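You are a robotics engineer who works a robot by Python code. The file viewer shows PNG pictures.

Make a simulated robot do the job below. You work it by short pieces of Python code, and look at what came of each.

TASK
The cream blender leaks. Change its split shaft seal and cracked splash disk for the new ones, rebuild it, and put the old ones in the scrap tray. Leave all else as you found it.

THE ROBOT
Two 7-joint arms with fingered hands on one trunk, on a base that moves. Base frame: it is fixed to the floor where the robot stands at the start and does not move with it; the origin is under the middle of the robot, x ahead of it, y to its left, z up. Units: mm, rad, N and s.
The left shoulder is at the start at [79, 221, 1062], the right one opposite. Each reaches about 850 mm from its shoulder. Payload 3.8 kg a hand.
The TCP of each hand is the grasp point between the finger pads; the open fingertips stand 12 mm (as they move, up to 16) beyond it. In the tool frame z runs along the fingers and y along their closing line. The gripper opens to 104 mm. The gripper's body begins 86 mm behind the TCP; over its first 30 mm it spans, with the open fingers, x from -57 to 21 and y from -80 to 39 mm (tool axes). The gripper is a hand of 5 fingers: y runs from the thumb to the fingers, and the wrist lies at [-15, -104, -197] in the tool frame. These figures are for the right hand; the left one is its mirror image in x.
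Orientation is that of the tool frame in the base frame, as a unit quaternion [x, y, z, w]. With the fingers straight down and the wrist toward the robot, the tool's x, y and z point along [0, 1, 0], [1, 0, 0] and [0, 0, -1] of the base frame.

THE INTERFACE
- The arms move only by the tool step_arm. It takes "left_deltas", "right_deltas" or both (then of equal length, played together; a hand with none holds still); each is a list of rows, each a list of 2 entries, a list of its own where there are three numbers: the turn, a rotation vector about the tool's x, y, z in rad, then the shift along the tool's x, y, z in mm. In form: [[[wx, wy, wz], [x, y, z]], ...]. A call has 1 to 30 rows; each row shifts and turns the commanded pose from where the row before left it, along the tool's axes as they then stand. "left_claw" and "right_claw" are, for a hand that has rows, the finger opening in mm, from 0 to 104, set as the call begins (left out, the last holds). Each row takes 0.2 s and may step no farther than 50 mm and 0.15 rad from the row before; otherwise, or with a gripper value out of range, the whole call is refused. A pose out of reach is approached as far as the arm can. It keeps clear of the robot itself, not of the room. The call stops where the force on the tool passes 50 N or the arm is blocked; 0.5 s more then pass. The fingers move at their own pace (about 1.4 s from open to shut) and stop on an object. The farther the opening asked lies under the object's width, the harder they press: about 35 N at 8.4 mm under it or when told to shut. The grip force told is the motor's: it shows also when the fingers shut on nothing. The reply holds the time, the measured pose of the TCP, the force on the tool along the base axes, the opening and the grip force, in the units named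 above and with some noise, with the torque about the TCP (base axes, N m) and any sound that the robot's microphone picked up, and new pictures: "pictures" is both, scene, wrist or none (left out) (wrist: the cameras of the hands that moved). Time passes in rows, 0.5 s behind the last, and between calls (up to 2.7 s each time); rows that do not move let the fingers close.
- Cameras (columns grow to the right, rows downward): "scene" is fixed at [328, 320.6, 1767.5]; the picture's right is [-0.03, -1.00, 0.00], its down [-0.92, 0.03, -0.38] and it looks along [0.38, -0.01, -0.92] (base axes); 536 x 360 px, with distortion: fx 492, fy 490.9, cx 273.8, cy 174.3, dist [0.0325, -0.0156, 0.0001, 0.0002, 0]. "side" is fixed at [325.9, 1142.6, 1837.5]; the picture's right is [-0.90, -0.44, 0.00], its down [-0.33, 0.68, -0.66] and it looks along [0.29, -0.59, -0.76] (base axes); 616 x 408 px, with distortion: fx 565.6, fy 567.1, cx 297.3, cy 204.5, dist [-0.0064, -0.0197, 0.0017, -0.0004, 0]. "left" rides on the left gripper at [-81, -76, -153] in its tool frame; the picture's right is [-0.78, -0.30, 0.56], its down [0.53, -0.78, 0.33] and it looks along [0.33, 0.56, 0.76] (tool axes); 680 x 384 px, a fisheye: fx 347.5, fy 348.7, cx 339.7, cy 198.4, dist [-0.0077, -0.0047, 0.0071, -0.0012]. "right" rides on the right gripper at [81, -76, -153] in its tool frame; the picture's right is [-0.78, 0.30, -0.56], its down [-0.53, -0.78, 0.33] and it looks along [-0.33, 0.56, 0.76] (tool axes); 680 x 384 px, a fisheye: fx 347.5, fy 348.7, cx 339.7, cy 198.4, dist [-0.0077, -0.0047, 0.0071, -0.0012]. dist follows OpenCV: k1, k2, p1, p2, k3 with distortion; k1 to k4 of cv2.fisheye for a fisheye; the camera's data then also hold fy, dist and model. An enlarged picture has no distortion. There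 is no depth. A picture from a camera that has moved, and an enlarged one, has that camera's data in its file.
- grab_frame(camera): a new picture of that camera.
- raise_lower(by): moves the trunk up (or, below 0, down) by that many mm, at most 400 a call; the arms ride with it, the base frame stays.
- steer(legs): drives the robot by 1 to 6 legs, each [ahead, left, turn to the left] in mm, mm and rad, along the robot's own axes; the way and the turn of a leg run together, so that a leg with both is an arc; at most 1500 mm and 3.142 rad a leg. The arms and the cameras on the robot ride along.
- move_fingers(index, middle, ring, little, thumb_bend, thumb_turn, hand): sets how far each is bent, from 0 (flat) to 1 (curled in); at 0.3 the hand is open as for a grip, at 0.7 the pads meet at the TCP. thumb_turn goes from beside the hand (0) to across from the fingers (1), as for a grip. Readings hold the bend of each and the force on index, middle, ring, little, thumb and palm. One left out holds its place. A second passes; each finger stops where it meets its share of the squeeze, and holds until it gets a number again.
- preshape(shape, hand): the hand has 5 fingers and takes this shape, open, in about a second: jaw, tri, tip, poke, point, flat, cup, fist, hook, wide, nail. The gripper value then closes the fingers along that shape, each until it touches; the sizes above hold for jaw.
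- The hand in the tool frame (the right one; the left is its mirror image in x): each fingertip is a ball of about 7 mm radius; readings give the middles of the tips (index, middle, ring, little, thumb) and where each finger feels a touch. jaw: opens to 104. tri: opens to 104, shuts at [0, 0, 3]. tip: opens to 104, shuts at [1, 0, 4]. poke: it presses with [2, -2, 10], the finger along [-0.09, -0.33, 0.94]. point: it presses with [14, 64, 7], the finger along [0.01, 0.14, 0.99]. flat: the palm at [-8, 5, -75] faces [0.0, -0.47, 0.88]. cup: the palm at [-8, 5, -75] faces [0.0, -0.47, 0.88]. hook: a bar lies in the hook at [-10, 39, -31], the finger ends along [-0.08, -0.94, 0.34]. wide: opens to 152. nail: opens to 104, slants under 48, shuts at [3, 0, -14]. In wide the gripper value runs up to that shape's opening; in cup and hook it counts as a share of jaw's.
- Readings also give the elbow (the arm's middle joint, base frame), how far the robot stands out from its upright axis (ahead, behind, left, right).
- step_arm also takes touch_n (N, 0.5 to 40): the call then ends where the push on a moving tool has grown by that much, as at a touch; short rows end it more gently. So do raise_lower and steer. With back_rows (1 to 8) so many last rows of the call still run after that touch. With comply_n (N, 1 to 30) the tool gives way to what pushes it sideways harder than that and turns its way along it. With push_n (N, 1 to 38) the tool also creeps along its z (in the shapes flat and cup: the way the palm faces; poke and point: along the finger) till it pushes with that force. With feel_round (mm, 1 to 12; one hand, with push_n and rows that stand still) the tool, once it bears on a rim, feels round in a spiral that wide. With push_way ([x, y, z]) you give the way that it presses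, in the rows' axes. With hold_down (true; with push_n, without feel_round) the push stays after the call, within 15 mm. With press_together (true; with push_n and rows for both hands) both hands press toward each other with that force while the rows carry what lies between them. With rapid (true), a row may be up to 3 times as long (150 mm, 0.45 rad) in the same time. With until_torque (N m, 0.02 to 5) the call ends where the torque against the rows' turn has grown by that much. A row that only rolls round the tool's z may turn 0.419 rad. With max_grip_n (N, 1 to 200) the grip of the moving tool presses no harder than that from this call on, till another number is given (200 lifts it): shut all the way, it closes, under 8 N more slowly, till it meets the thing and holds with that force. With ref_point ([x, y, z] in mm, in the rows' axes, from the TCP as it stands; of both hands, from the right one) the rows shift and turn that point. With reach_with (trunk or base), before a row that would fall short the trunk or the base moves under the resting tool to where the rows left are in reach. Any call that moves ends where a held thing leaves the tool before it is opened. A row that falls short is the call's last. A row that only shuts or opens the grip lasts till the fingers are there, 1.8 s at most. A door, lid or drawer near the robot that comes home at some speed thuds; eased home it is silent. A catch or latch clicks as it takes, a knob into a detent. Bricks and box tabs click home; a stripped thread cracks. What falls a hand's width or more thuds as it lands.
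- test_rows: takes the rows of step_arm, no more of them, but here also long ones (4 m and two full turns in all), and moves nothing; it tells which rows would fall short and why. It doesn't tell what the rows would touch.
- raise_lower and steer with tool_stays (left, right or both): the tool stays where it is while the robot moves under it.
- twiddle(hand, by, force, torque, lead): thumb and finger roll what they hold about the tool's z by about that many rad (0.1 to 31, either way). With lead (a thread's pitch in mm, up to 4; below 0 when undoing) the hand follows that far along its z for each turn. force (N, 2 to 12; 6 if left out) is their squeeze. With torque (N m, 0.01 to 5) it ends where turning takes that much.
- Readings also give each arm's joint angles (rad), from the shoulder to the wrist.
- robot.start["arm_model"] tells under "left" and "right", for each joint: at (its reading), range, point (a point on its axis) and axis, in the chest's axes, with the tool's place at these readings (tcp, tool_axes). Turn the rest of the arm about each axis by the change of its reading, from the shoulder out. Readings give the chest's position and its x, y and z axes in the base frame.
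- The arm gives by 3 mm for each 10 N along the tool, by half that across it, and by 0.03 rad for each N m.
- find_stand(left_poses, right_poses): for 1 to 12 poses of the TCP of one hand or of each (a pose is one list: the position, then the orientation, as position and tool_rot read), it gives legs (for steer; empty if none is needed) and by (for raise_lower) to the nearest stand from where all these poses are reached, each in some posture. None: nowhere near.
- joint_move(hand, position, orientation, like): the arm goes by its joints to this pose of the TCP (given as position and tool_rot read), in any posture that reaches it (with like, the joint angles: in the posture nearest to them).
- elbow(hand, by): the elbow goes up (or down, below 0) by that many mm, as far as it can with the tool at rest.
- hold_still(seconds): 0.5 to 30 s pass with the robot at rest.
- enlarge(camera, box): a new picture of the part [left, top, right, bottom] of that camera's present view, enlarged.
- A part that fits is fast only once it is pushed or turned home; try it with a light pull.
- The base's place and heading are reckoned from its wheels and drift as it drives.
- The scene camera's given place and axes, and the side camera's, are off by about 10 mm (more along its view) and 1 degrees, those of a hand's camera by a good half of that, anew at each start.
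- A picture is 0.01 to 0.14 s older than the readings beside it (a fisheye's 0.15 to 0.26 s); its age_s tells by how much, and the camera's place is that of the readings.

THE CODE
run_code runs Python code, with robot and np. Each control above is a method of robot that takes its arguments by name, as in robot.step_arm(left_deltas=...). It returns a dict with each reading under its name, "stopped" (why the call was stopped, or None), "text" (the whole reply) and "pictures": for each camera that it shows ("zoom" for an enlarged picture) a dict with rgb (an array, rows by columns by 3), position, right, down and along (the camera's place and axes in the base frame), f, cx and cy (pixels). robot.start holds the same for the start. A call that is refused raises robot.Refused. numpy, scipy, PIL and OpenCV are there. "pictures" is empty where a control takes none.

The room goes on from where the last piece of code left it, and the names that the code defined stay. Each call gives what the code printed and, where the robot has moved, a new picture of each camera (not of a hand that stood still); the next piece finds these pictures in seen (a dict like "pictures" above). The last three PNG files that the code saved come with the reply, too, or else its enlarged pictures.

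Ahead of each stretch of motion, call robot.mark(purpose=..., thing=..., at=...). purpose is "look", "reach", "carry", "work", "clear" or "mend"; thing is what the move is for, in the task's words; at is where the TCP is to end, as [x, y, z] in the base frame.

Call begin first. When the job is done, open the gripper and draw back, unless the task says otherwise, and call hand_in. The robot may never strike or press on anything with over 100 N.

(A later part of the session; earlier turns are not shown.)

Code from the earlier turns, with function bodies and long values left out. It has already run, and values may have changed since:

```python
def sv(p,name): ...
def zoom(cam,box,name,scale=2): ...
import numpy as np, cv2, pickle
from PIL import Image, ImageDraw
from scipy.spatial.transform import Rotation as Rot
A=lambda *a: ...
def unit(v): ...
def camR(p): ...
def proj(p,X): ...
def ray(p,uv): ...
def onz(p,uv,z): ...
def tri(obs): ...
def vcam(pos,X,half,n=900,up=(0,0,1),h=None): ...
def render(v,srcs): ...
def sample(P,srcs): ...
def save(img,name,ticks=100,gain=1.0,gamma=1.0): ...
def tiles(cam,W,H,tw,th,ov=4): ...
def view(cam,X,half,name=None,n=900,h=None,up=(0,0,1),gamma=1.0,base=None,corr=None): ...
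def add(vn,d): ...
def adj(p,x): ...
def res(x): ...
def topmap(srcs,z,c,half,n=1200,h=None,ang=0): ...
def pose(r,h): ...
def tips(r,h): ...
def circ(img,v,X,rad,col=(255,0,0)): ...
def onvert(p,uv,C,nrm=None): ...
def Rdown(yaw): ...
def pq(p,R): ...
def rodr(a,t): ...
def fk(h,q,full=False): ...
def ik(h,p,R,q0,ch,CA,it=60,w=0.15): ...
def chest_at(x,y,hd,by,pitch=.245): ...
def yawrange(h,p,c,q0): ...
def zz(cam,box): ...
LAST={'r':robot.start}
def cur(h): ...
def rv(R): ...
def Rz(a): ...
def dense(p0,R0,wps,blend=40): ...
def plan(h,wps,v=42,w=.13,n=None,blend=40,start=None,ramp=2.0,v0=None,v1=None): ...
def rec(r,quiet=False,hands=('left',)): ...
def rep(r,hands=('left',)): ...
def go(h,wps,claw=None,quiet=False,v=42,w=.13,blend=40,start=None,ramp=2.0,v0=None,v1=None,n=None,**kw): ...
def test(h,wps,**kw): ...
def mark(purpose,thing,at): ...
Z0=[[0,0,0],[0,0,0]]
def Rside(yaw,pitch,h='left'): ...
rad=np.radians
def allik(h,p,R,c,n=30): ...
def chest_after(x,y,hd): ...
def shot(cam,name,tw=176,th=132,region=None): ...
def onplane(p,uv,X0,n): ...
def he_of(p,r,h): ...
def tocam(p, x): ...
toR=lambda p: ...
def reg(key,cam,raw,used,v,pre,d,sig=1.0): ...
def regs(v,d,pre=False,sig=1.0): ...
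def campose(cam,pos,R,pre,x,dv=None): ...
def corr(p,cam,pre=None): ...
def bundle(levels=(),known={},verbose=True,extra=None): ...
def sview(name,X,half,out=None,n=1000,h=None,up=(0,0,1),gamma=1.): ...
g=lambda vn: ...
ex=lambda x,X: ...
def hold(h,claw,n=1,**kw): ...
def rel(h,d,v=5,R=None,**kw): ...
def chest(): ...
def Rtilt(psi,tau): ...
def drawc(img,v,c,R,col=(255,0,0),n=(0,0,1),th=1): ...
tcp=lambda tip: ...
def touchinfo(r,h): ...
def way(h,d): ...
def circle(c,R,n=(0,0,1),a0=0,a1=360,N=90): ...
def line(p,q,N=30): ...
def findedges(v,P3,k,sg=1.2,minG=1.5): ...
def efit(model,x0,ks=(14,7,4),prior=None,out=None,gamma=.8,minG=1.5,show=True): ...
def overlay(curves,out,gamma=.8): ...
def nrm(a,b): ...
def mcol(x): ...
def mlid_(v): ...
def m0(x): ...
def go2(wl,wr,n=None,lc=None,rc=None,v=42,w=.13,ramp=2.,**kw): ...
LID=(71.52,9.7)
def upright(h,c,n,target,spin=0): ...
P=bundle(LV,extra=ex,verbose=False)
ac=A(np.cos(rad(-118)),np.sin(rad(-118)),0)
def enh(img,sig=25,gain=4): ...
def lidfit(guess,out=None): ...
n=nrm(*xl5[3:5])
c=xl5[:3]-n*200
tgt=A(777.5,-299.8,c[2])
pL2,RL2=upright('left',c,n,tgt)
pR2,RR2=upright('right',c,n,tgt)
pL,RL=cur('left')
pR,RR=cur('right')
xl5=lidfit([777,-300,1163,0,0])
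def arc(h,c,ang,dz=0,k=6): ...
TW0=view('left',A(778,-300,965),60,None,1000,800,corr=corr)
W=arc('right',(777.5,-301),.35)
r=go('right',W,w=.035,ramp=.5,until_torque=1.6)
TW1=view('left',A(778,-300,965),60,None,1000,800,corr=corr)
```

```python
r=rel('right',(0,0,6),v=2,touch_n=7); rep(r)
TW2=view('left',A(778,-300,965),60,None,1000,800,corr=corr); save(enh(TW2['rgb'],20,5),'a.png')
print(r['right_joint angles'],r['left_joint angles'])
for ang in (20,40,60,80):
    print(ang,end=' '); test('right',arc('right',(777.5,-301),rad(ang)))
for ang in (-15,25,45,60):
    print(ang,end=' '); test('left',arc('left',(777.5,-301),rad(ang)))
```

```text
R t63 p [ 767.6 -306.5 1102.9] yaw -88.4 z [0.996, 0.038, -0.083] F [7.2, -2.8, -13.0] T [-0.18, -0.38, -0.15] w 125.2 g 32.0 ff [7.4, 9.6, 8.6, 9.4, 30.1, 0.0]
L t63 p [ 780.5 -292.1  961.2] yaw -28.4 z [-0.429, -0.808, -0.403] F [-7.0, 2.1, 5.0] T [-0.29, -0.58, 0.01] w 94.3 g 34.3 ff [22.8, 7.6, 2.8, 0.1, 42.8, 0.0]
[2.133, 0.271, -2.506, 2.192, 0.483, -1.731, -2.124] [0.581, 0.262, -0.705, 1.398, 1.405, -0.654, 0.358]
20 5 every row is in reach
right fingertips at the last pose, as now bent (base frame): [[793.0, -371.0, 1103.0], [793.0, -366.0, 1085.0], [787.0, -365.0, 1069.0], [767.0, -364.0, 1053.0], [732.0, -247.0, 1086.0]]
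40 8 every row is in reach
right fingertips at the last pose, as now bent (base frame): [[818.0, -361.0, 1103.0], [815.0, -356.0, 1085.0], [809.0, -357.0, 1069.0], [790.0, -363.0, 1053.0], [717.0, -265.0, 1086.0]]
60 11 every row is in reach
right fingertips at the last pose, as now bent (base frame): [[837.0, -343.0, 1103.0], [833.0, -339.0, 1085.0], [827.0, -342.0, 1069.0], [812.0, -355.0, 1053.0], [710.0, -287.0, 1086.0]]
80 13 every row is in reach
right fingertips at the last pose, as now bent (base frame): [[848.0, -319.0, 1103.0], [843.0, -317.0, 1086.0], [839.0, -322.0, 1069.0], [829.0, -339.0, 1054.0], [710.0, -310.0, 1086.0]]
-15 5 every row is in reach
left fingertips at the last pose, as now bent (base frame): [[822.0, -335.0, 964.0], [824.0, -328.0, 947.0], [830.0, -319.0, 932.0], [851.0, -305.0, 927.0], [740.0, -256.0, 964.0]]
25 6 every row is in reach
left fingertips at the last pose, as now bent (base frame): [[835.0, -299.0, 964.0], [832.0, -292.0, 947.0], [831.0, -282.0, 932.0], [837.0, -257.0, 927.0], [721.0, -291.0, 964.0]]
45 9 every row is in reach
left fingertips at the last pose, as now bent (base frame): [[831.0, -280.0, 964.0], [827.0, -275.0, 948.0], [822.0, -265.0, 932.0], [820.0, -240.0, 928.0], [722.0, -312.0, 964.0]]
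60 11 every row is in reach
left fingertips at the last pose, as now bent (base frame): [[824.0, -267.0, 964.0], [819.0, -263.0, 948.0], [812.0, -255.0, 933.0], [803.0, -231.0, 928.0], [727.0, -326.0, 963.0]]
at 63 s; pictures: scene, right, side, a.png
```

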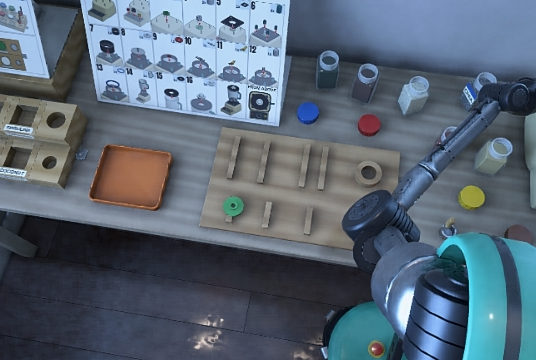

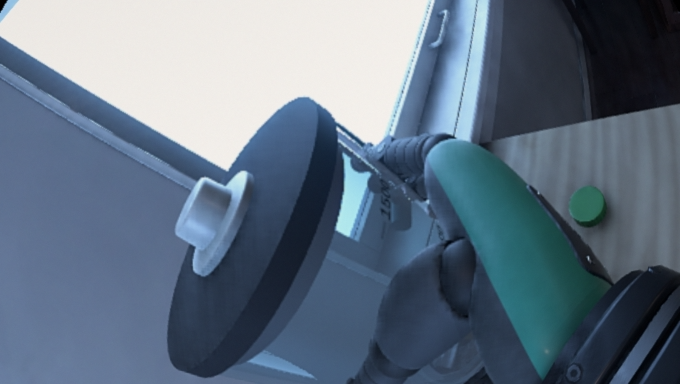

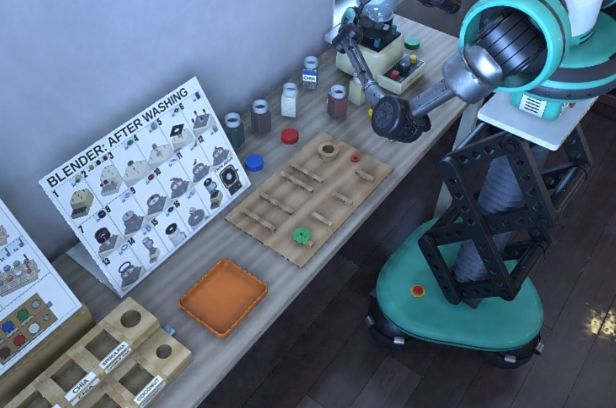

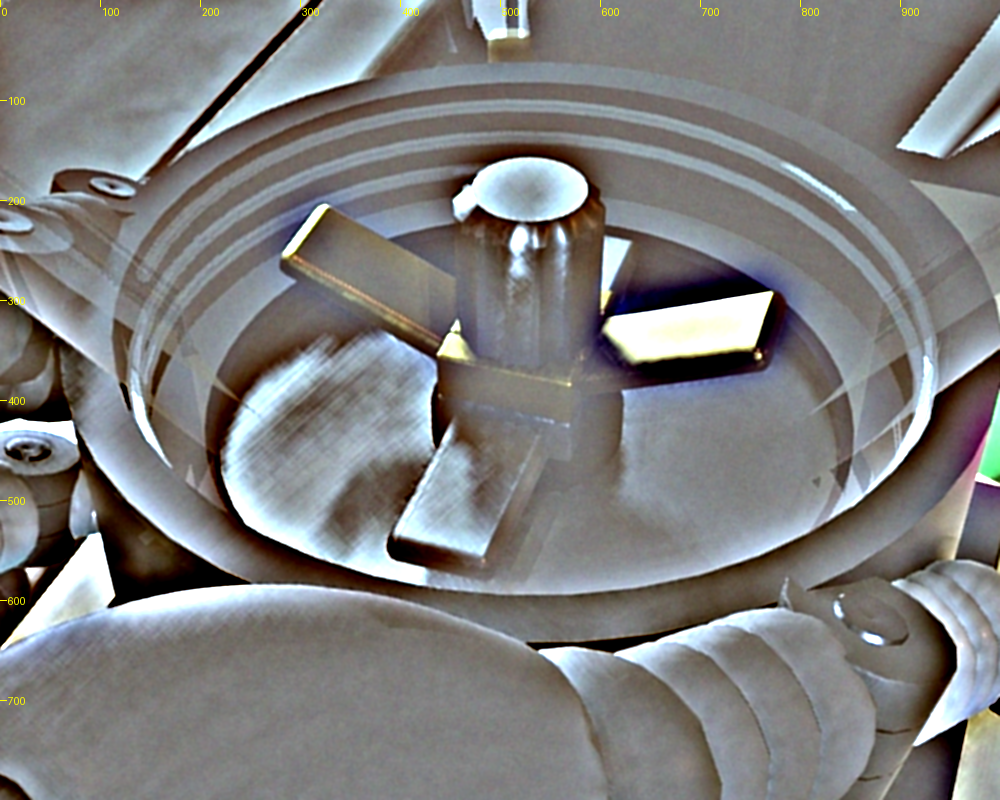

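```python
xl5=lidfit([779,-303,1163,0,0])
n=nrm(*xl5[3:5]); c=xl5[:3]-n*200
tgt=A(777.5,-299.8,c[2]+18)
pL2,RL2=upright('left',c,n,tgt); pR2,RR2=upright('right',c,n,tgt); pL,RL=cur('left'); pR,RR=cur('right'); print(pL2-pL,pR2-pR)
mark('work','blender jar',pR2)
r=go2([(pL2+A(-1.5,.5,1),RL2)],[(pR2+A(1.5,-.6,-1),RR2)],n=5,ramp=1)
touchinfo(r,'left'); xl5=lidfit([777,-300,1181,0,0])
for ang in (85,100):
    print(ang,end=' '); test('right',arc('right',(777.5,-301),rad(ang)))
```

```text
lid [ 778.87 -303.2  1162.37] tilt [ 0.18 -0.94] foot [ 778.29 -300.14  976.4 ] inl 0.88
[-0.75  0.08 17.88] [-1.19  2.42 18.06]
L t64 p [ 778.9 -289.7  979.1] yaw -28.3 z [-0.425, -0.815, -0.394] F [-4.4, 1.2, 2.3] T [-0.12, -0.18, 0.05] w 94.2 g 34.7 ff [25.0, 8.3, 3.2, 0.0, 42.4, 0.0]
R t64 p [ 768.  -302.1 1121.8] yaw -88.0 z [0.996, 0.044, -0.082] F [4.0, -0.1, -10.9] T [-0.12, -0.25, -0.15] w 125.2 g 33.4 ff [7.6, 9.4, 8.4, 8.9, 31.5, 0.0]
   finger 0 tip [ 826.49 -321.57  986.29] contact [ 824.53 -306.41  993.1 ] dir [-0.12  0.91  0.41]
   finger 1 tip [ 827.38 -315.31  969.07] contact [ 822.78 -314.14  969.09] dir [-0.97  0.25  0.  ]
   finger 2 tip [ 829.94 -306.    954.43] contact [ 825.58 -306.1   954.26] dir [-1.   -0.02 -0.04]
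   finger 4 tip [ 725.95 -266.61  983.92] contact [ 737.98 -260.17  989.35] dir [0.82 0.44 0.37]
lid [ 779.52 -298.46 1180.01] tilt [ 0.89 -0.49] foot [ 776.63 -296.87  994.04] inl 0.83
85 14 every row is in reach
right fingertips at the last pose, as now bent (base frame): [[845.0, -315.0, 1121.0], [840.0, -313.0, 1104.0], [837.0, -318.0, 1087.0], [829.0, -336.0, 1071.0], [707.0, -318.0, 1102.0]]
100 16 every row is in reach
right fingertips at the last pose, as now bent (base frame): [[847.0, -297.0, 1121.0], [842.0, -296.0, 1103.0], [840.0, -302.0, 1087.0], [837.0, -322.0, 1071.0], [714.0, -336.0, 1102.0]]
at 64 s; pictures: scene, right, left, side, 286_zoom.png, 289_zoom.png
```

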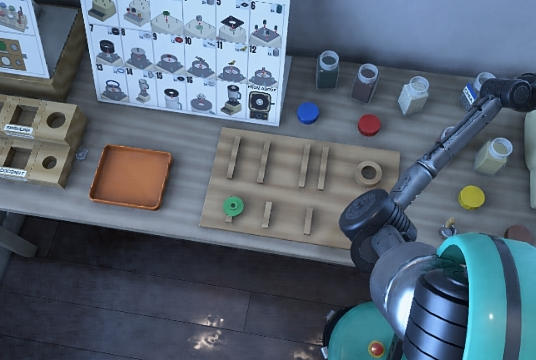

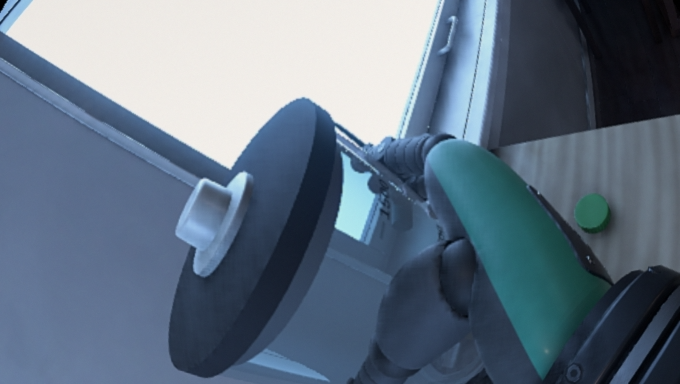

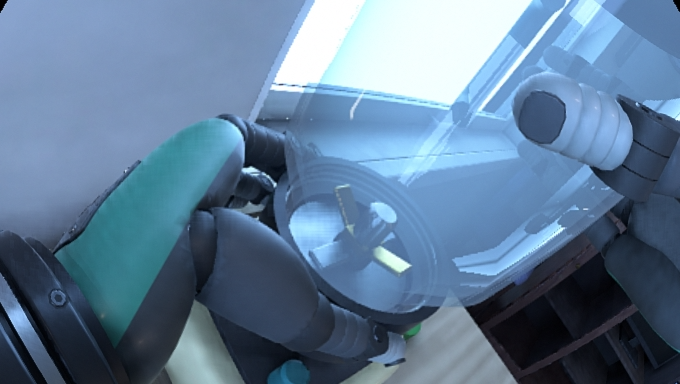

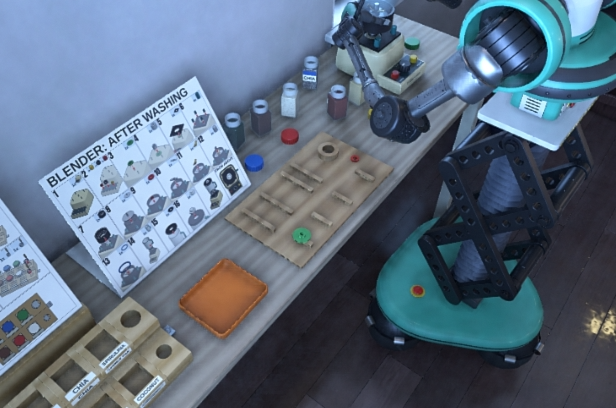

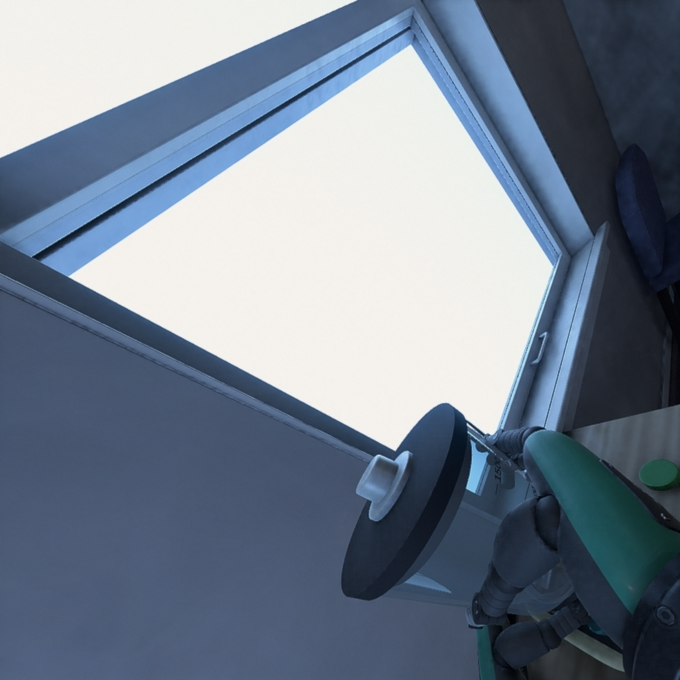

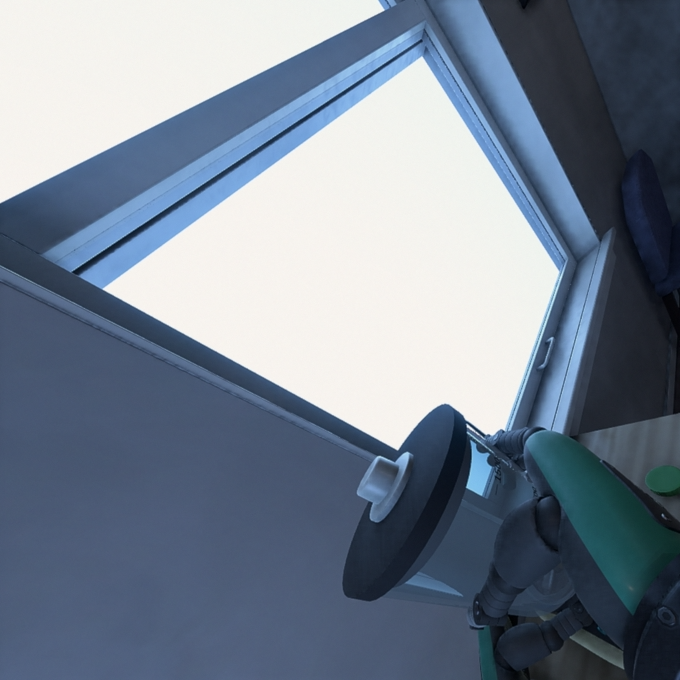

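```python
def dot_(): Image.new('RGB',(8,8)).save('z.png')
def arcn(h,c,n,ang,dz=0,k=10,start=None):
    p,R=start or cur(h); c=A(c); out=[]
    for t in np.linspace(0,1,k+1)[1:]:
        Q=rodr(unit(n),ang*t); out.append((c+Q@(p-c)+unit(n)*dz*t,Q@R,0))
    return out
n=nrm(*(xl5[3:5]*.7)); c=xl5[:3]-nrm(*xl5[3:5])*100
W=arcn('right',c,n,rad(98),2.5); mark('work','blender jar',W[-1][0])
r=go('right',W,w=.12,until_torque=1.2); rep(r); TURN=20+98
xl5=lidfit([777,-298,1182,0,0])
TW2=view('left',A(778,-298,985),60,None,1000,800,corr=corr); save(enh(TW2['rgb'],20,5),'a.png')
```

```text
R t68 p [ 783.4 -306.7 1123. ] yaw 10.5 z [-0.189, 0.98, -0.061] F [0.9, 2.2, -11.5] T [0.1, -0.03, -0.05] w 123.7 g 27.1 ff [5.4, 7.5, 7.5, 7.8, 26.0, 0.1]
L t68 p [ 781.4 -289.8  977.6] yaw -28.3 z [-0.427, -0.814, -0.393] F [-0.8, -2.1, 2.9] T [-0.09, -0.14, 0.06] w 94.8 g 34.8 ff [25.7, 9.7, 3.5, 0.0, 40.5, 0.1]
lid [ 777.03 -298.7  1181.97] tilt [ 0.16 -0.74] foot [ 776.5  -296.31  995.99] inl 0.65
at 68 s; pictures: scene, right, side, a.png
```

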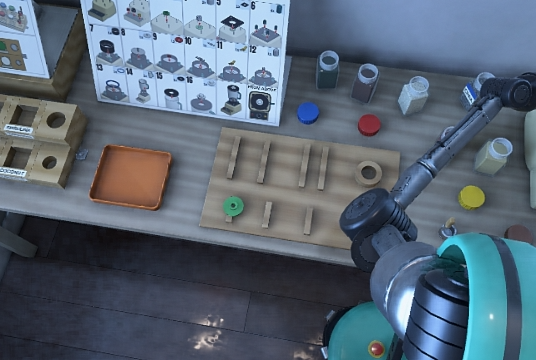

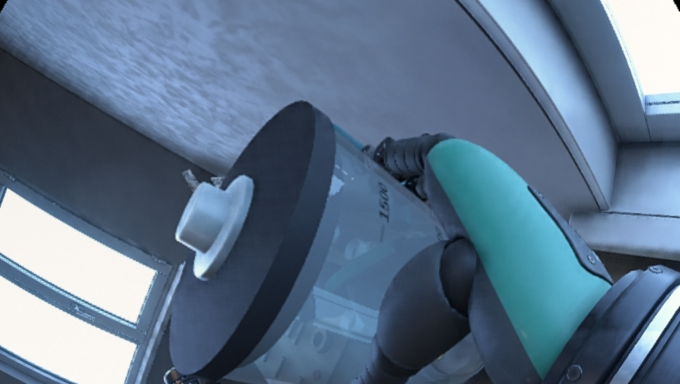

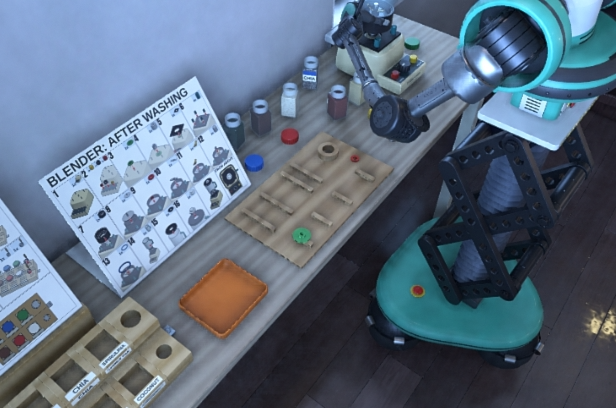

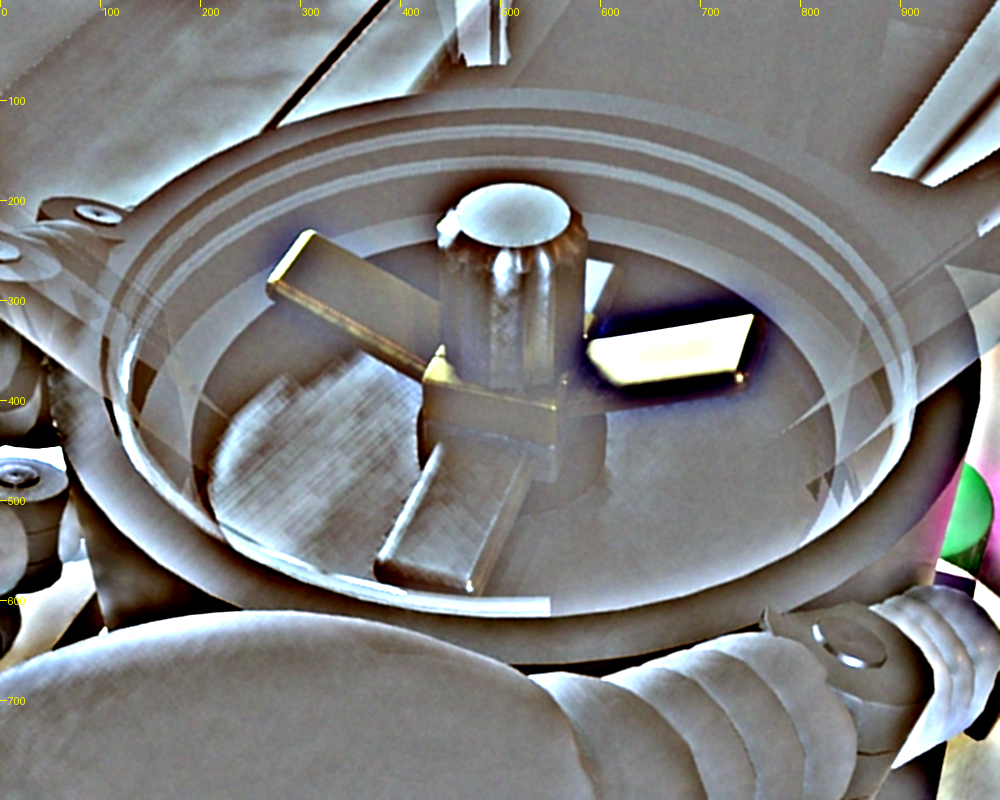

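```python
print(r['right_fingertips'],r['right_touch'],r['right_bend'],r['right_joint angles'])
p,R=cur('right'); print('axis in tool at tcp height',R.T@(xl5[:3]-nrm(*xl5[3:5])*60-p),'dir',R.T@nrm(*xl5[3:5]))
test('right',arcn('right',c,(0,0,1),rad(-118))); dot_()
```

```text
[[5.5, 68.3, -1.4], [-11.8, 66.0, 0.8], [-29.3, 65.2, -3.1], [-47.0, 57.9, -20.2], [-30.9, -66.6, -10.3]] [[6.3, 54.0, -19.8], [-11.9, 61.1, 1.4], [-28.9, 61.9, -1.8], [-47.4, 54.8, -17.7], [-27.9, -59.6, -13.6]] [0.24, 0.27, 0.27, 0.28, 0.0, 1.0] [1.909, 0.798, -2.421, 1.351, -2.541, -1.028, -0.52]
axis in tool at tcp height [-0.98 -4.68  9.89] dir [ 0.99 -0.12 -0.07]
18 every row is in reach
right fingertips at the last pose, as now bent (base frame): [[745.0, -363.0, 1123.0], [747.0, -359.0, 1105.0], [744.0, -355.0, 1089.0], [729.0, -341.0, 1073.0], [776.0, -229.0, 1102.0]]
at 68 s; pictures: scene, side, z.png
```

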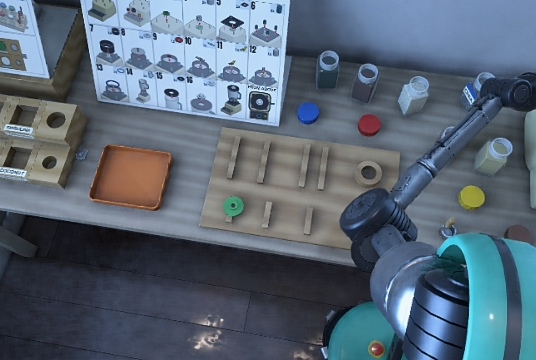

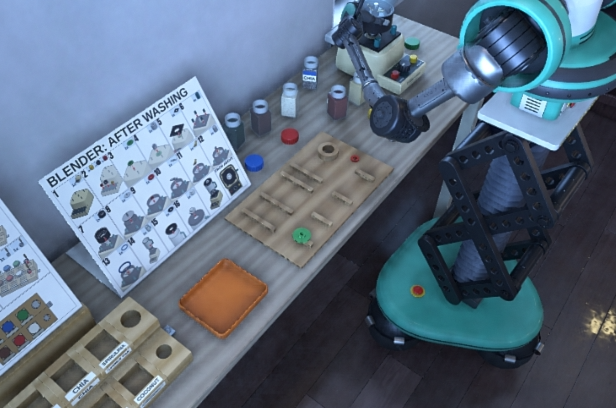

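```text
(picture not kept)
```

```python
def jaraxis(x): n=nrm(*x[3:5]); return x[:3]-n*186,n
def swing(ang,foot_to,w=.14):
    c,n=jaraxis(JX['x']); p,R=cur('right'); W=[]
    Qu=Rot.align_vectors([[0,0,1]],[n])[0].as_rotvec()
    for t in np.linspace(0,1,11)[1:]:
        Q=Rz(ang*t)@Rot.from_rotvec(Qu*t).as_matrix(); W.append((c+(A(foot_to)-c)*t+Q@(p-c),Q@R,0))
    return W
JX={'x':xl5}
W=swing(rad(-118),(777.5,-298,994)); rows=[Z0]*2+plan('right',W,w=.14)
mark('work','blender jar',W[-1][0])
r=rec(robot.step_arm(left_deltas=[Z0]*len(rows),left_claw=124,right_deltas=rows),hands=('left','right'))
JX['x']=lidfit([777,-298,1180,0,0]); print(r['right_fingertips'],r['right_joint angles'])
TW2=view('left',A(778,-298,985),60,None,700,560,corr=corr); save(enh(TW2['rgb'],14,5),'a.png')
```

```text
L t75 p [ 780.8 -289.   977. ] yaw -28.4 z [-0.432, -0.812, -0.392] F [-0.3, -0.4, 0.3] T [-0.02, 0.0, 0.02] w 124.3 g 0.1 ff [0.0, 0.0, 0.0, 0.0, 0.1, 0.1]
R t75 p [ 767.2 -299.9 1124.4] yaw -107.8 z [0.952, -0.298, -0.073] F [-0.6, -0.6, -6.6] T [0.05, 0.07, -0.01] w 118.6 g 29.2 ff [3.8, 6.3, 8.9, 9.9, 29.4, 0.1]
lid [ 772.21 -287.92 1178.79] tilt [6.37 1.07] foot [ 751.66 -291.38  993.96] inl 0.36
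[[7.9, 63.4, 0.1], [-11.5, 64.6, -0.5], [-29.3, 65.2, -3.1], [-45.3, 59.8, -21.4], [-35.7, -61.7, -10.3]] [1.981, 0.185, -2.278, 1.977, 0.768, -2.014, -2.19]
at 75 s; pictures: scene, right, left, side, a.png
```

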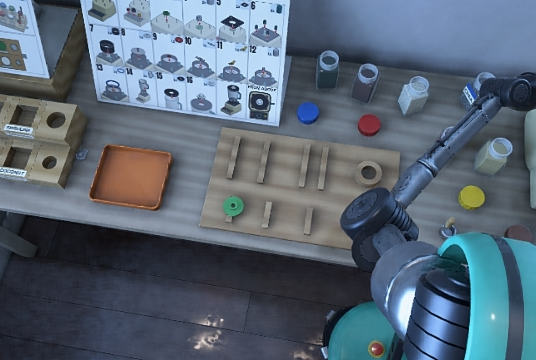

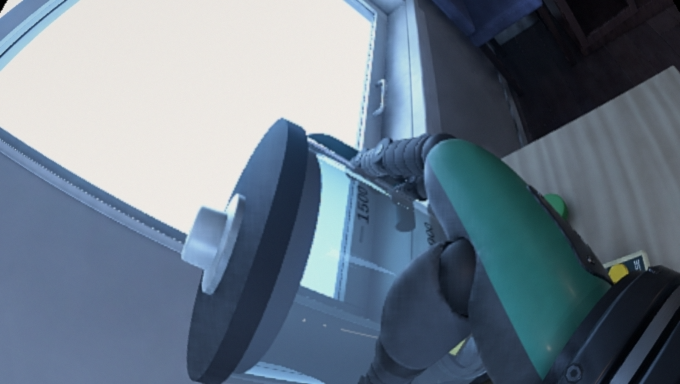

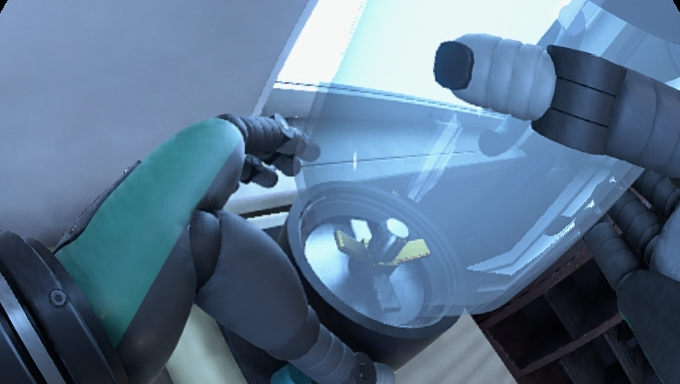

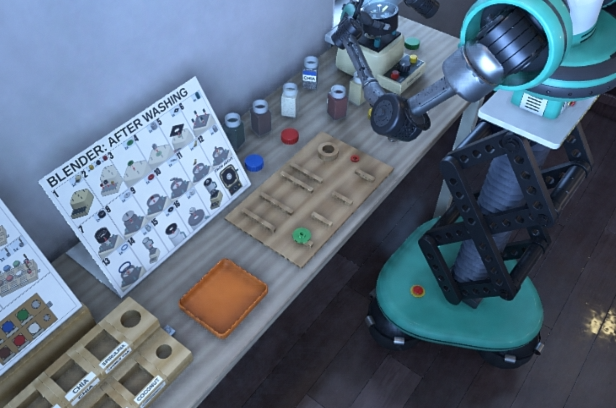

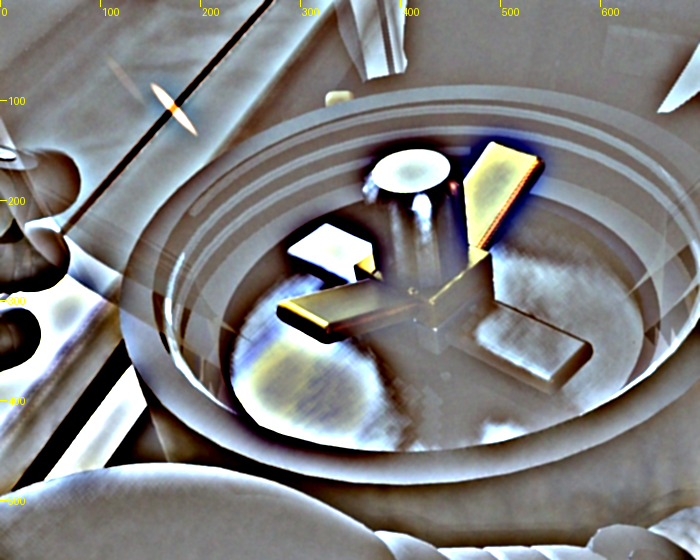

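```python
JX['x']=lidfit([793,-302,1176,.16,-.04],out='b.png')
JX['x']=lidfit(JX['x'][:5],out='b.png')
foot,n=jaraxis(JX['x'])
vl5=view('left',foot-n*10,75,None,800,corr=corr); vs5=view('side',foot-n*10,90,None,800,corr=corr)
def mcol(x):
    c=x[:3]; n=nrm(x[3],x[4]); return [(vl5,circle(c,51.7,n,-20,200,80)),(vs5,circle(c,51.7,n,150,300,60)),(vs5,circle(c-n*50,51.7,n,80,165,40))]
xc=efit(mcol,[*(foot-n*2),*JX['x'][3:5]],ks=(30,20,10,5),prior=[5,5,5,.03,.03],out='a.png'); print(np.degrees(xc[3:5]))
print(LAST['r']['right_touch'])
```

```text
lid [ 793.14 -300.13 1175.32] tilt [8.15 0.24] foot [ 766.95 -300.89  991.18] inl 0.89
lid [ 793.14 -300.13 1175.33] tilt [8.15 0.24] foot [ 766.96 -300.9   991.18] inl 0.90
fit [ 766.43 -301.87  990.03    0.12   -0.02] n 163 med 0.85 inl 0.66
[ 6.69 -1.02]
[[7.0, 53.8, -12.6], [-12.2, 60.0, 1.4], [-29.3, 60.9, -2.4], [-46.7, 55.7, -19.9], [-34.9, -58.2, -10.6]]
at 75 s; pictures: b.png, a.png
```

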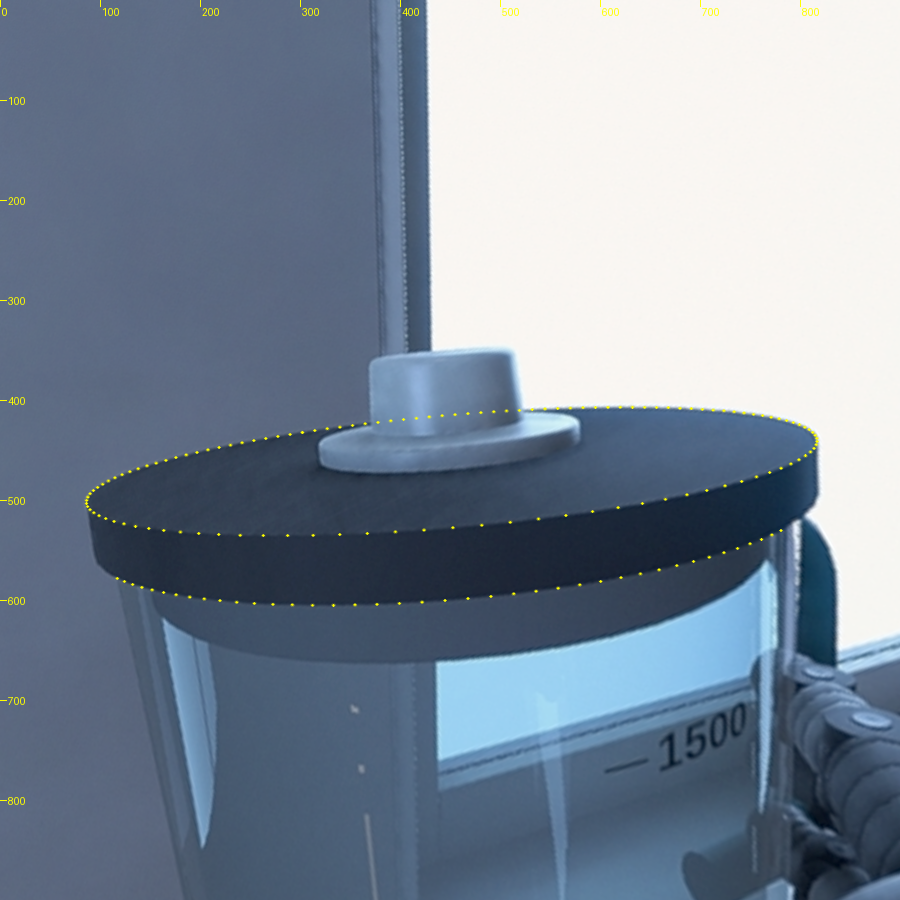

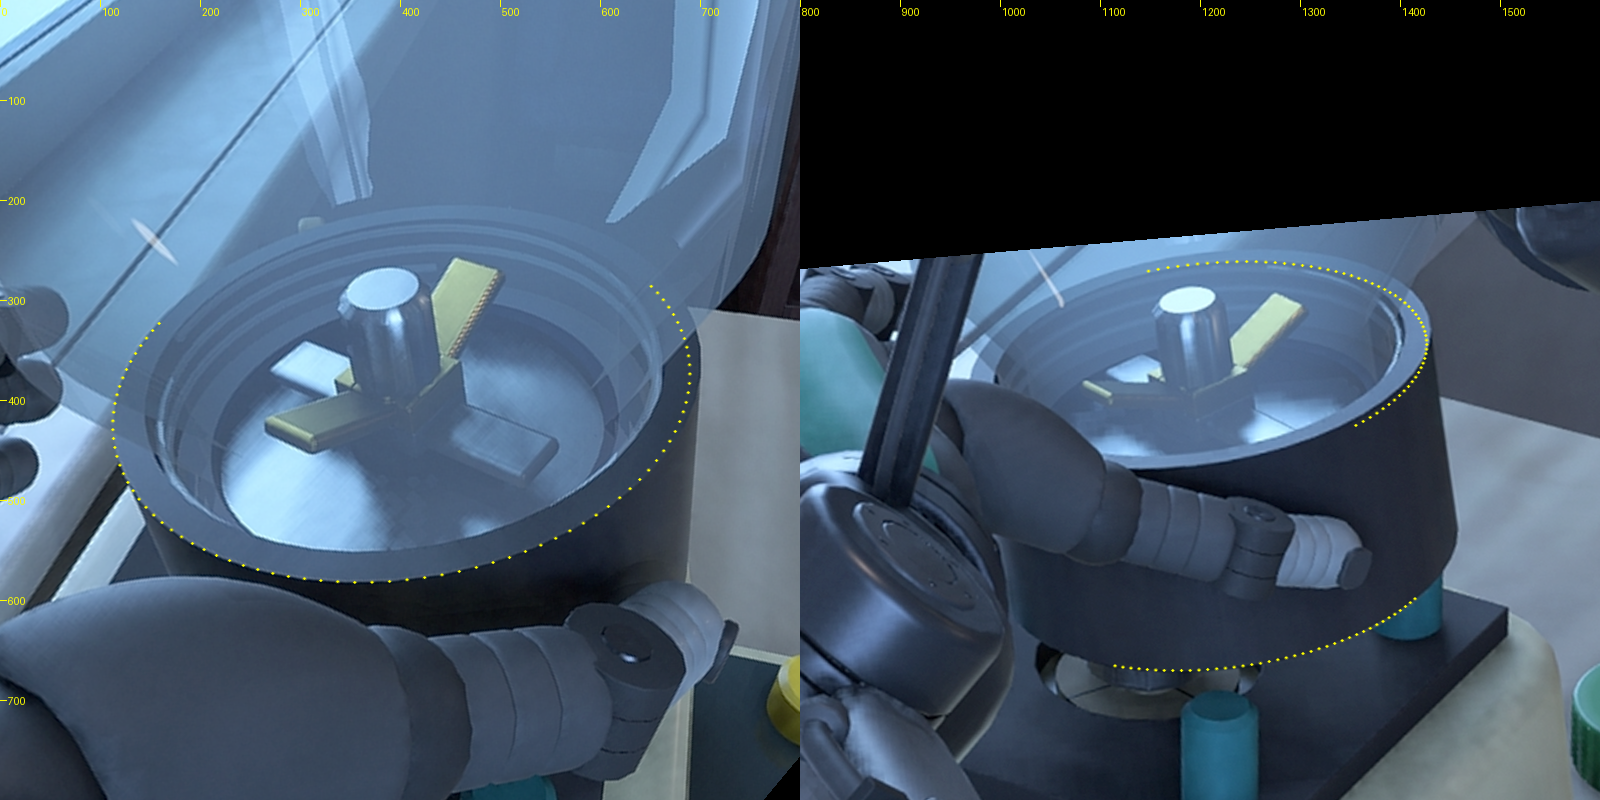

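```python
c=A(766.8,-301.3,990.6); n=nrm(*JX['x'][3:5]); Q=Rot.align_vectors([n],[[0,0,1]])[0].as_matrix()
pl=c+Q@(-4*ac+A(0,0,-12)); Rl=Q@Rside(rad(-118),rad(21),'left')
mark('mend','blender collar',pl)
r=go('left',[(pl,Rl)],v=8,w=.06,ramp=1)
r=hold('left',85,max_grip_n=40); touchinfo(r,'left'); rep(r,('right',))
JX['x']=lidfit(JX['x'][:5]); dot_()
c,n=jaraxis(JX['x']); tgt=A(777.5,-299.8,c[2]+1)
pL2,RL2=upright('left',c,n,tgt); pR2,RR2=upright('right',c,n,tgt); print(pL2,pR2)
test('right',[(pR2,RR2),(pR2+A(0,0,-30),RR2)])
pR3,RR3=upright('right',c,n,tgt,spin=rad(25)); test('right',[(pR3,RR3),(pR3+A(0,0,-30),RR3)])
```

```text
L t76 p [ 766.5 -297.9  977.3] yaw -28.1 z [-0.48, -0.825, -0.298] F [1.5, -0.2, 1.3] T [0.07, -0.15, -0.06] w 123.7 g 0.0 ff [0.1, 0.0, 0.1, 1.6, 0.0, 0.0]
L t78 p [ 767.7 -300.2  977.2] yaw -28.1 z [-0.48, -0.826, -0.294] F [-2.2, 2.4, 2.7] T [-0.1, -0.23, 0.0] w 98.2 g 34.9 ff [29.3, 10.4, 4.0, 3.0, 45.9, 0.0]
   tips [[-5.9, 58.1, 2.8], [10.8, 56.0, 4.2], [28.4, 54.9, 1.6], [41.3, 51.8, -16.5], [1.2, -57.0, 2.0]] touch [[-8.1, 46.1, -20.9], [11.0, 51.9, 4.3], [26.6, 50.4, 2.3], [49.2, 42.6, -39.4], [-1.3, -45.9, -19.4]]
   finger 0 tip [ 817.02 -331.54  975.17] contact [ 817.8  -307.03  985.63] dir [0.03 0.92 0.39]
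   finger 1 tip [ 815.18 -326.47  959.16] contact [ 811.55 -324.57  959.42] dir [-0.88  0.46  0.06]
   finger 2 tip [ 816.18 -318.28  943.36] contact [ 811.83 -317.32  945.39] dir [-0.89  0.2   0.41]
   finger 3 tip [ 822.69 -297.83  936.81] contact [ 825.95 -272.13  937.12] dir [0.13 0.99 0.01]
   finger 4 tip [ 716.85 -274.82  982.15] contact [ 736.75 -263.11  989.51] dir [0.82 0.48 0.3 ]
R t78 p [ 768.2 -300.7 1123.9] yaw -107.9 z [0.952, -0.3, -0.065] F [1.2, -1.6, -7.8] T [-0.2, -0.01, -0.01] w 118.6 g 28.5 ff [4.0, 6.3, 9.0, 10.2, 27.8, 0.1]
lid [ 792.53 -300.22 1175.77] tilt [7.24 1.43] foot [ 769.22 -304.81  991.29] inl 0.91
[ 777.75 -294.84  978.24] [ 759.86 -298.96 1123.79]
4 every row is in reach
right fingertips at the last pose, as now bent (base frame): [[739.0, -359.0, 1089.0], [740.0, -357.0, 1071.0], [739.0, -354.0, 1054.0], [724.0, -341.0, 1036.0], [768.0, -230.0, 1067.0]]
7 every row is in reach
right fingertips at the last pose, as now bent (base frame): [[768.0, -369.0, 1089.0], [768.0, -367.0, 1071.0], [765.0, -364.0, 1054.0], [747.0, -358.0, 1036.0], [740.0, -240.0, 1067.0]]
at 78 s; pictures: scene, left, side, z.png
```

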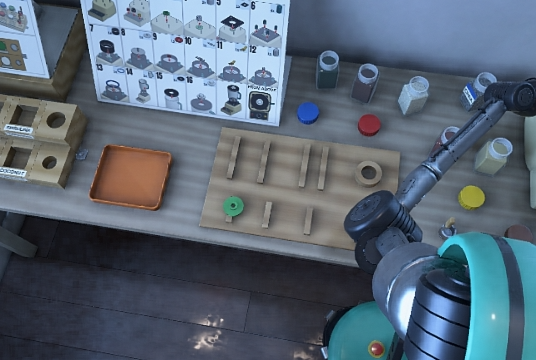

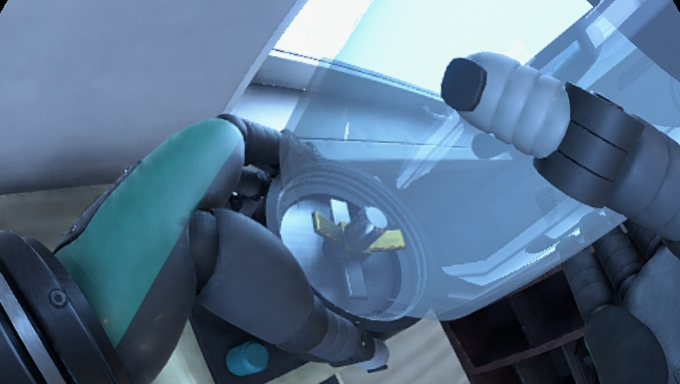

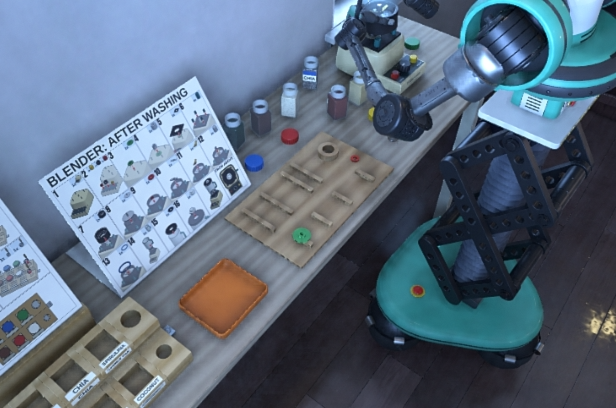

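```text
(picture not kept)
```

```python
mark('mend','blender jar',pR2)
r=go2([(pL2,RL2)],[(pR2,RR2)],n=5,ramp=1)
JX['x']=lidfit([777.5,-299.8,1177,0,0]); x=JX['x']
n=nrm(*(x[3:5]*.7)); c=x[:3]-nrm(*x[3:5])*100
if np.hypot(*x[3:5])<rad(2.2):
    W=arcn('right',c,n,rad(118),4.5); mark('work','blender jar',W[-1][0])
    r=go('right',W,w=.12,until_torque=1.2); rep(r); TURN+=118
    JX['x']=lidfit([777,-299,1180,0,0]); print(r['right_fingertips'])
TW2=view('left',A(778,-298,985),60,None,700,560,corr=corr); save(enh(TW2['rgb'],14,5),'a.png')
```

```text
L t79 p [ 776.9 -293.6  978.7] yaw -27.9 z [-0.443, -0.818, -0.367] F [-2.4, 1.9, 1.0] T [-0.18, -0.16, -0.01] w 98.1 g 34.9 ff [28.8, 10.5, 4.1, 0.1, 46.5, 0.0]
R t79 p [ 757.8 -298.8 1123.7] yaw -107.0 z [0.953, -0.299, 0.044] F [2.5, -2.6, -8.1] T [-0.2, -0.02, -0.09] w 118.5 g 29.0 ff [3.7, 6.2, 9.2, 10.4, 27.5, 0.1]
lid [ 776.89 -300.46 1178.17] tilt [ 0.45 -0.08] foot [ 775.41 -300.21  992.18] inl 0.91
R t84 p [ 783.  -316.5 1126.2] yaw 11.2 z [-0.185, 0.981, 0.053] F [0.3, 0.7, -10.9] T [0.03, 0.06, -0.13] w 117.0 g 25.4 ff [3.5, 6.3, 8.1, 7.6, 24.8, 0.0]
L t84 p [ 778.7 -292.8  979.3] yaw -27.5 z [-0.437, -0.821, -0.367] F [0.1, -1.5, 2.8] T [-0.08, -0.08, 0.11] w 94.6 g 35.2 ff [30.6, 10.2, 3.0, 0.1, 42.2, 0.0]
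lid [ 777.52 -297.93 1180.8 ] tilt [ 0.79 -0.22] foot [ 774.96 -297.21  994.82] inl 0.62
[[6.4, 63.4, 0.6], [-11.5, 64.6, -0.5], [-27.7, 64.9, -3.2], [-47.1, 60.0, -19.3], [-37.9, -60.0, -10.9]]
at 84 s; pictures: scene, right, left, side, a.png
```

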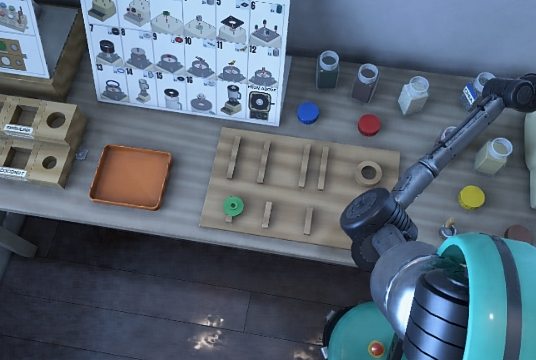

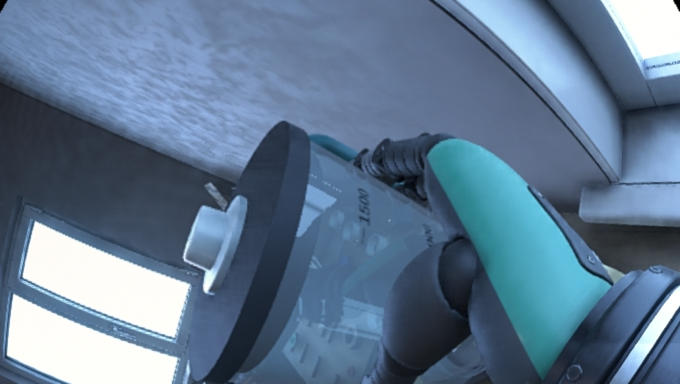

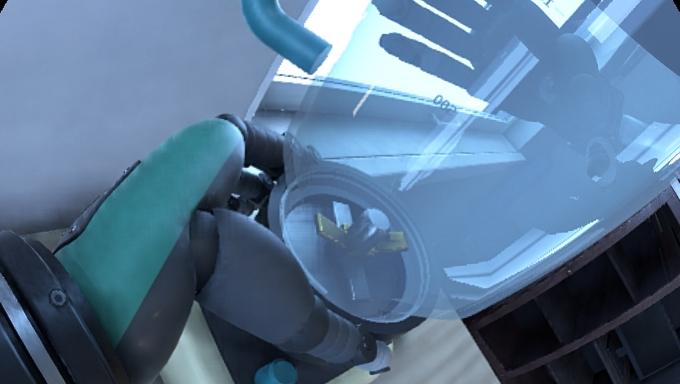

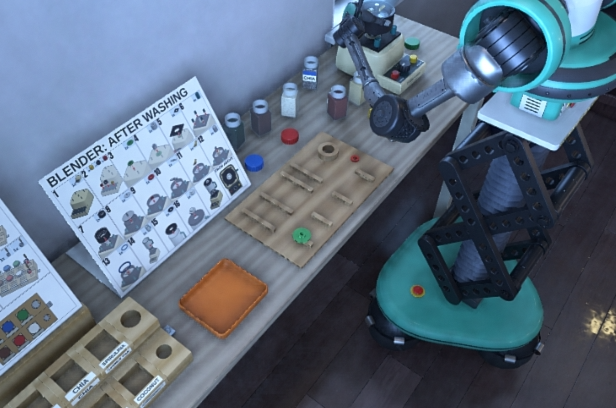

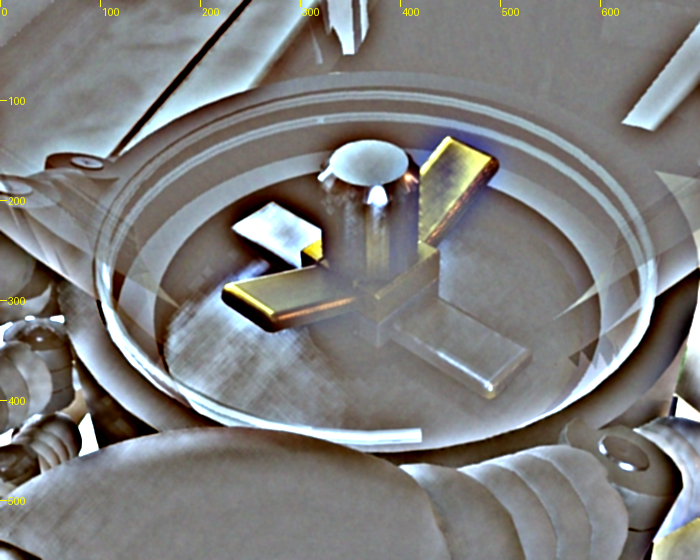

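```python
PC=(P['postFL']+P['postNR'])/2; print('posts centre',PC,P['postNL']-PC)
vl5=view('left',A(770,-285,970),80,None,1000,corr=corr); vs5=view('side',A(777,-299,950),90,None,1000,corr=corr)
for v,nm in((vl5,'postNL'),(vs5,'postNL'),(vs5,'postNR')):
    m=lambda x:[(v,circle((x[0],x[1],936.5),x[2],N=40))]
    xx=efit(m,[*P[nm][:2],5.9],ks=(10,5,3),prior=[3,3,.3],minG=.7,show=False); print(nm,xx[:2]-P[nm][:2],xx[2])
mL=lambda x:[(vl5,circle(x[:3],51.7,nrm(*JX['x'][3:5]*.5),-40,40,40)),(vl5,circle(x[:3],51.7,nrm(*JX['x'][3:5]*.5),125,260,60)),(vl5,circle((x[3],x[4],936.5),5.9,N=30))]
mS=lambda x:[(vs5,circle((x[0],x[1],x[2]),51.7,(0,0,1),85,170,60))]
xc=efit(mL,[776,-297,991.5,*P['postNL'][:2]],ks=(16,8,4),prior=[5,5,5,3,3],minG=.7)
xs=efit(mS,[776,-297,xc[2]-50],ks=(16,8,4),prior=[5,5,.1],minG=.7)
overlay(mL(xc)+mS(xs),'a.png')
```

```text
posts centre [ 776.51 -298.14  936.58] [-32.18  51.13  -0.06]
postNL [-0.74 -0.82] 6.489472131130276
postNL [0.   0.29] 6.563169364980314
postNR [ 0.37 -1.16] 5.848289531718721
fit [ 778.17 -299.21  990.95  743.97 -247.27] n 103 med 1.06 inl 0.62
fit [ 775.92 -301.65  940.95] n 63 med 0.65 inl 0.81
at 84 s; pictures: a.png
```

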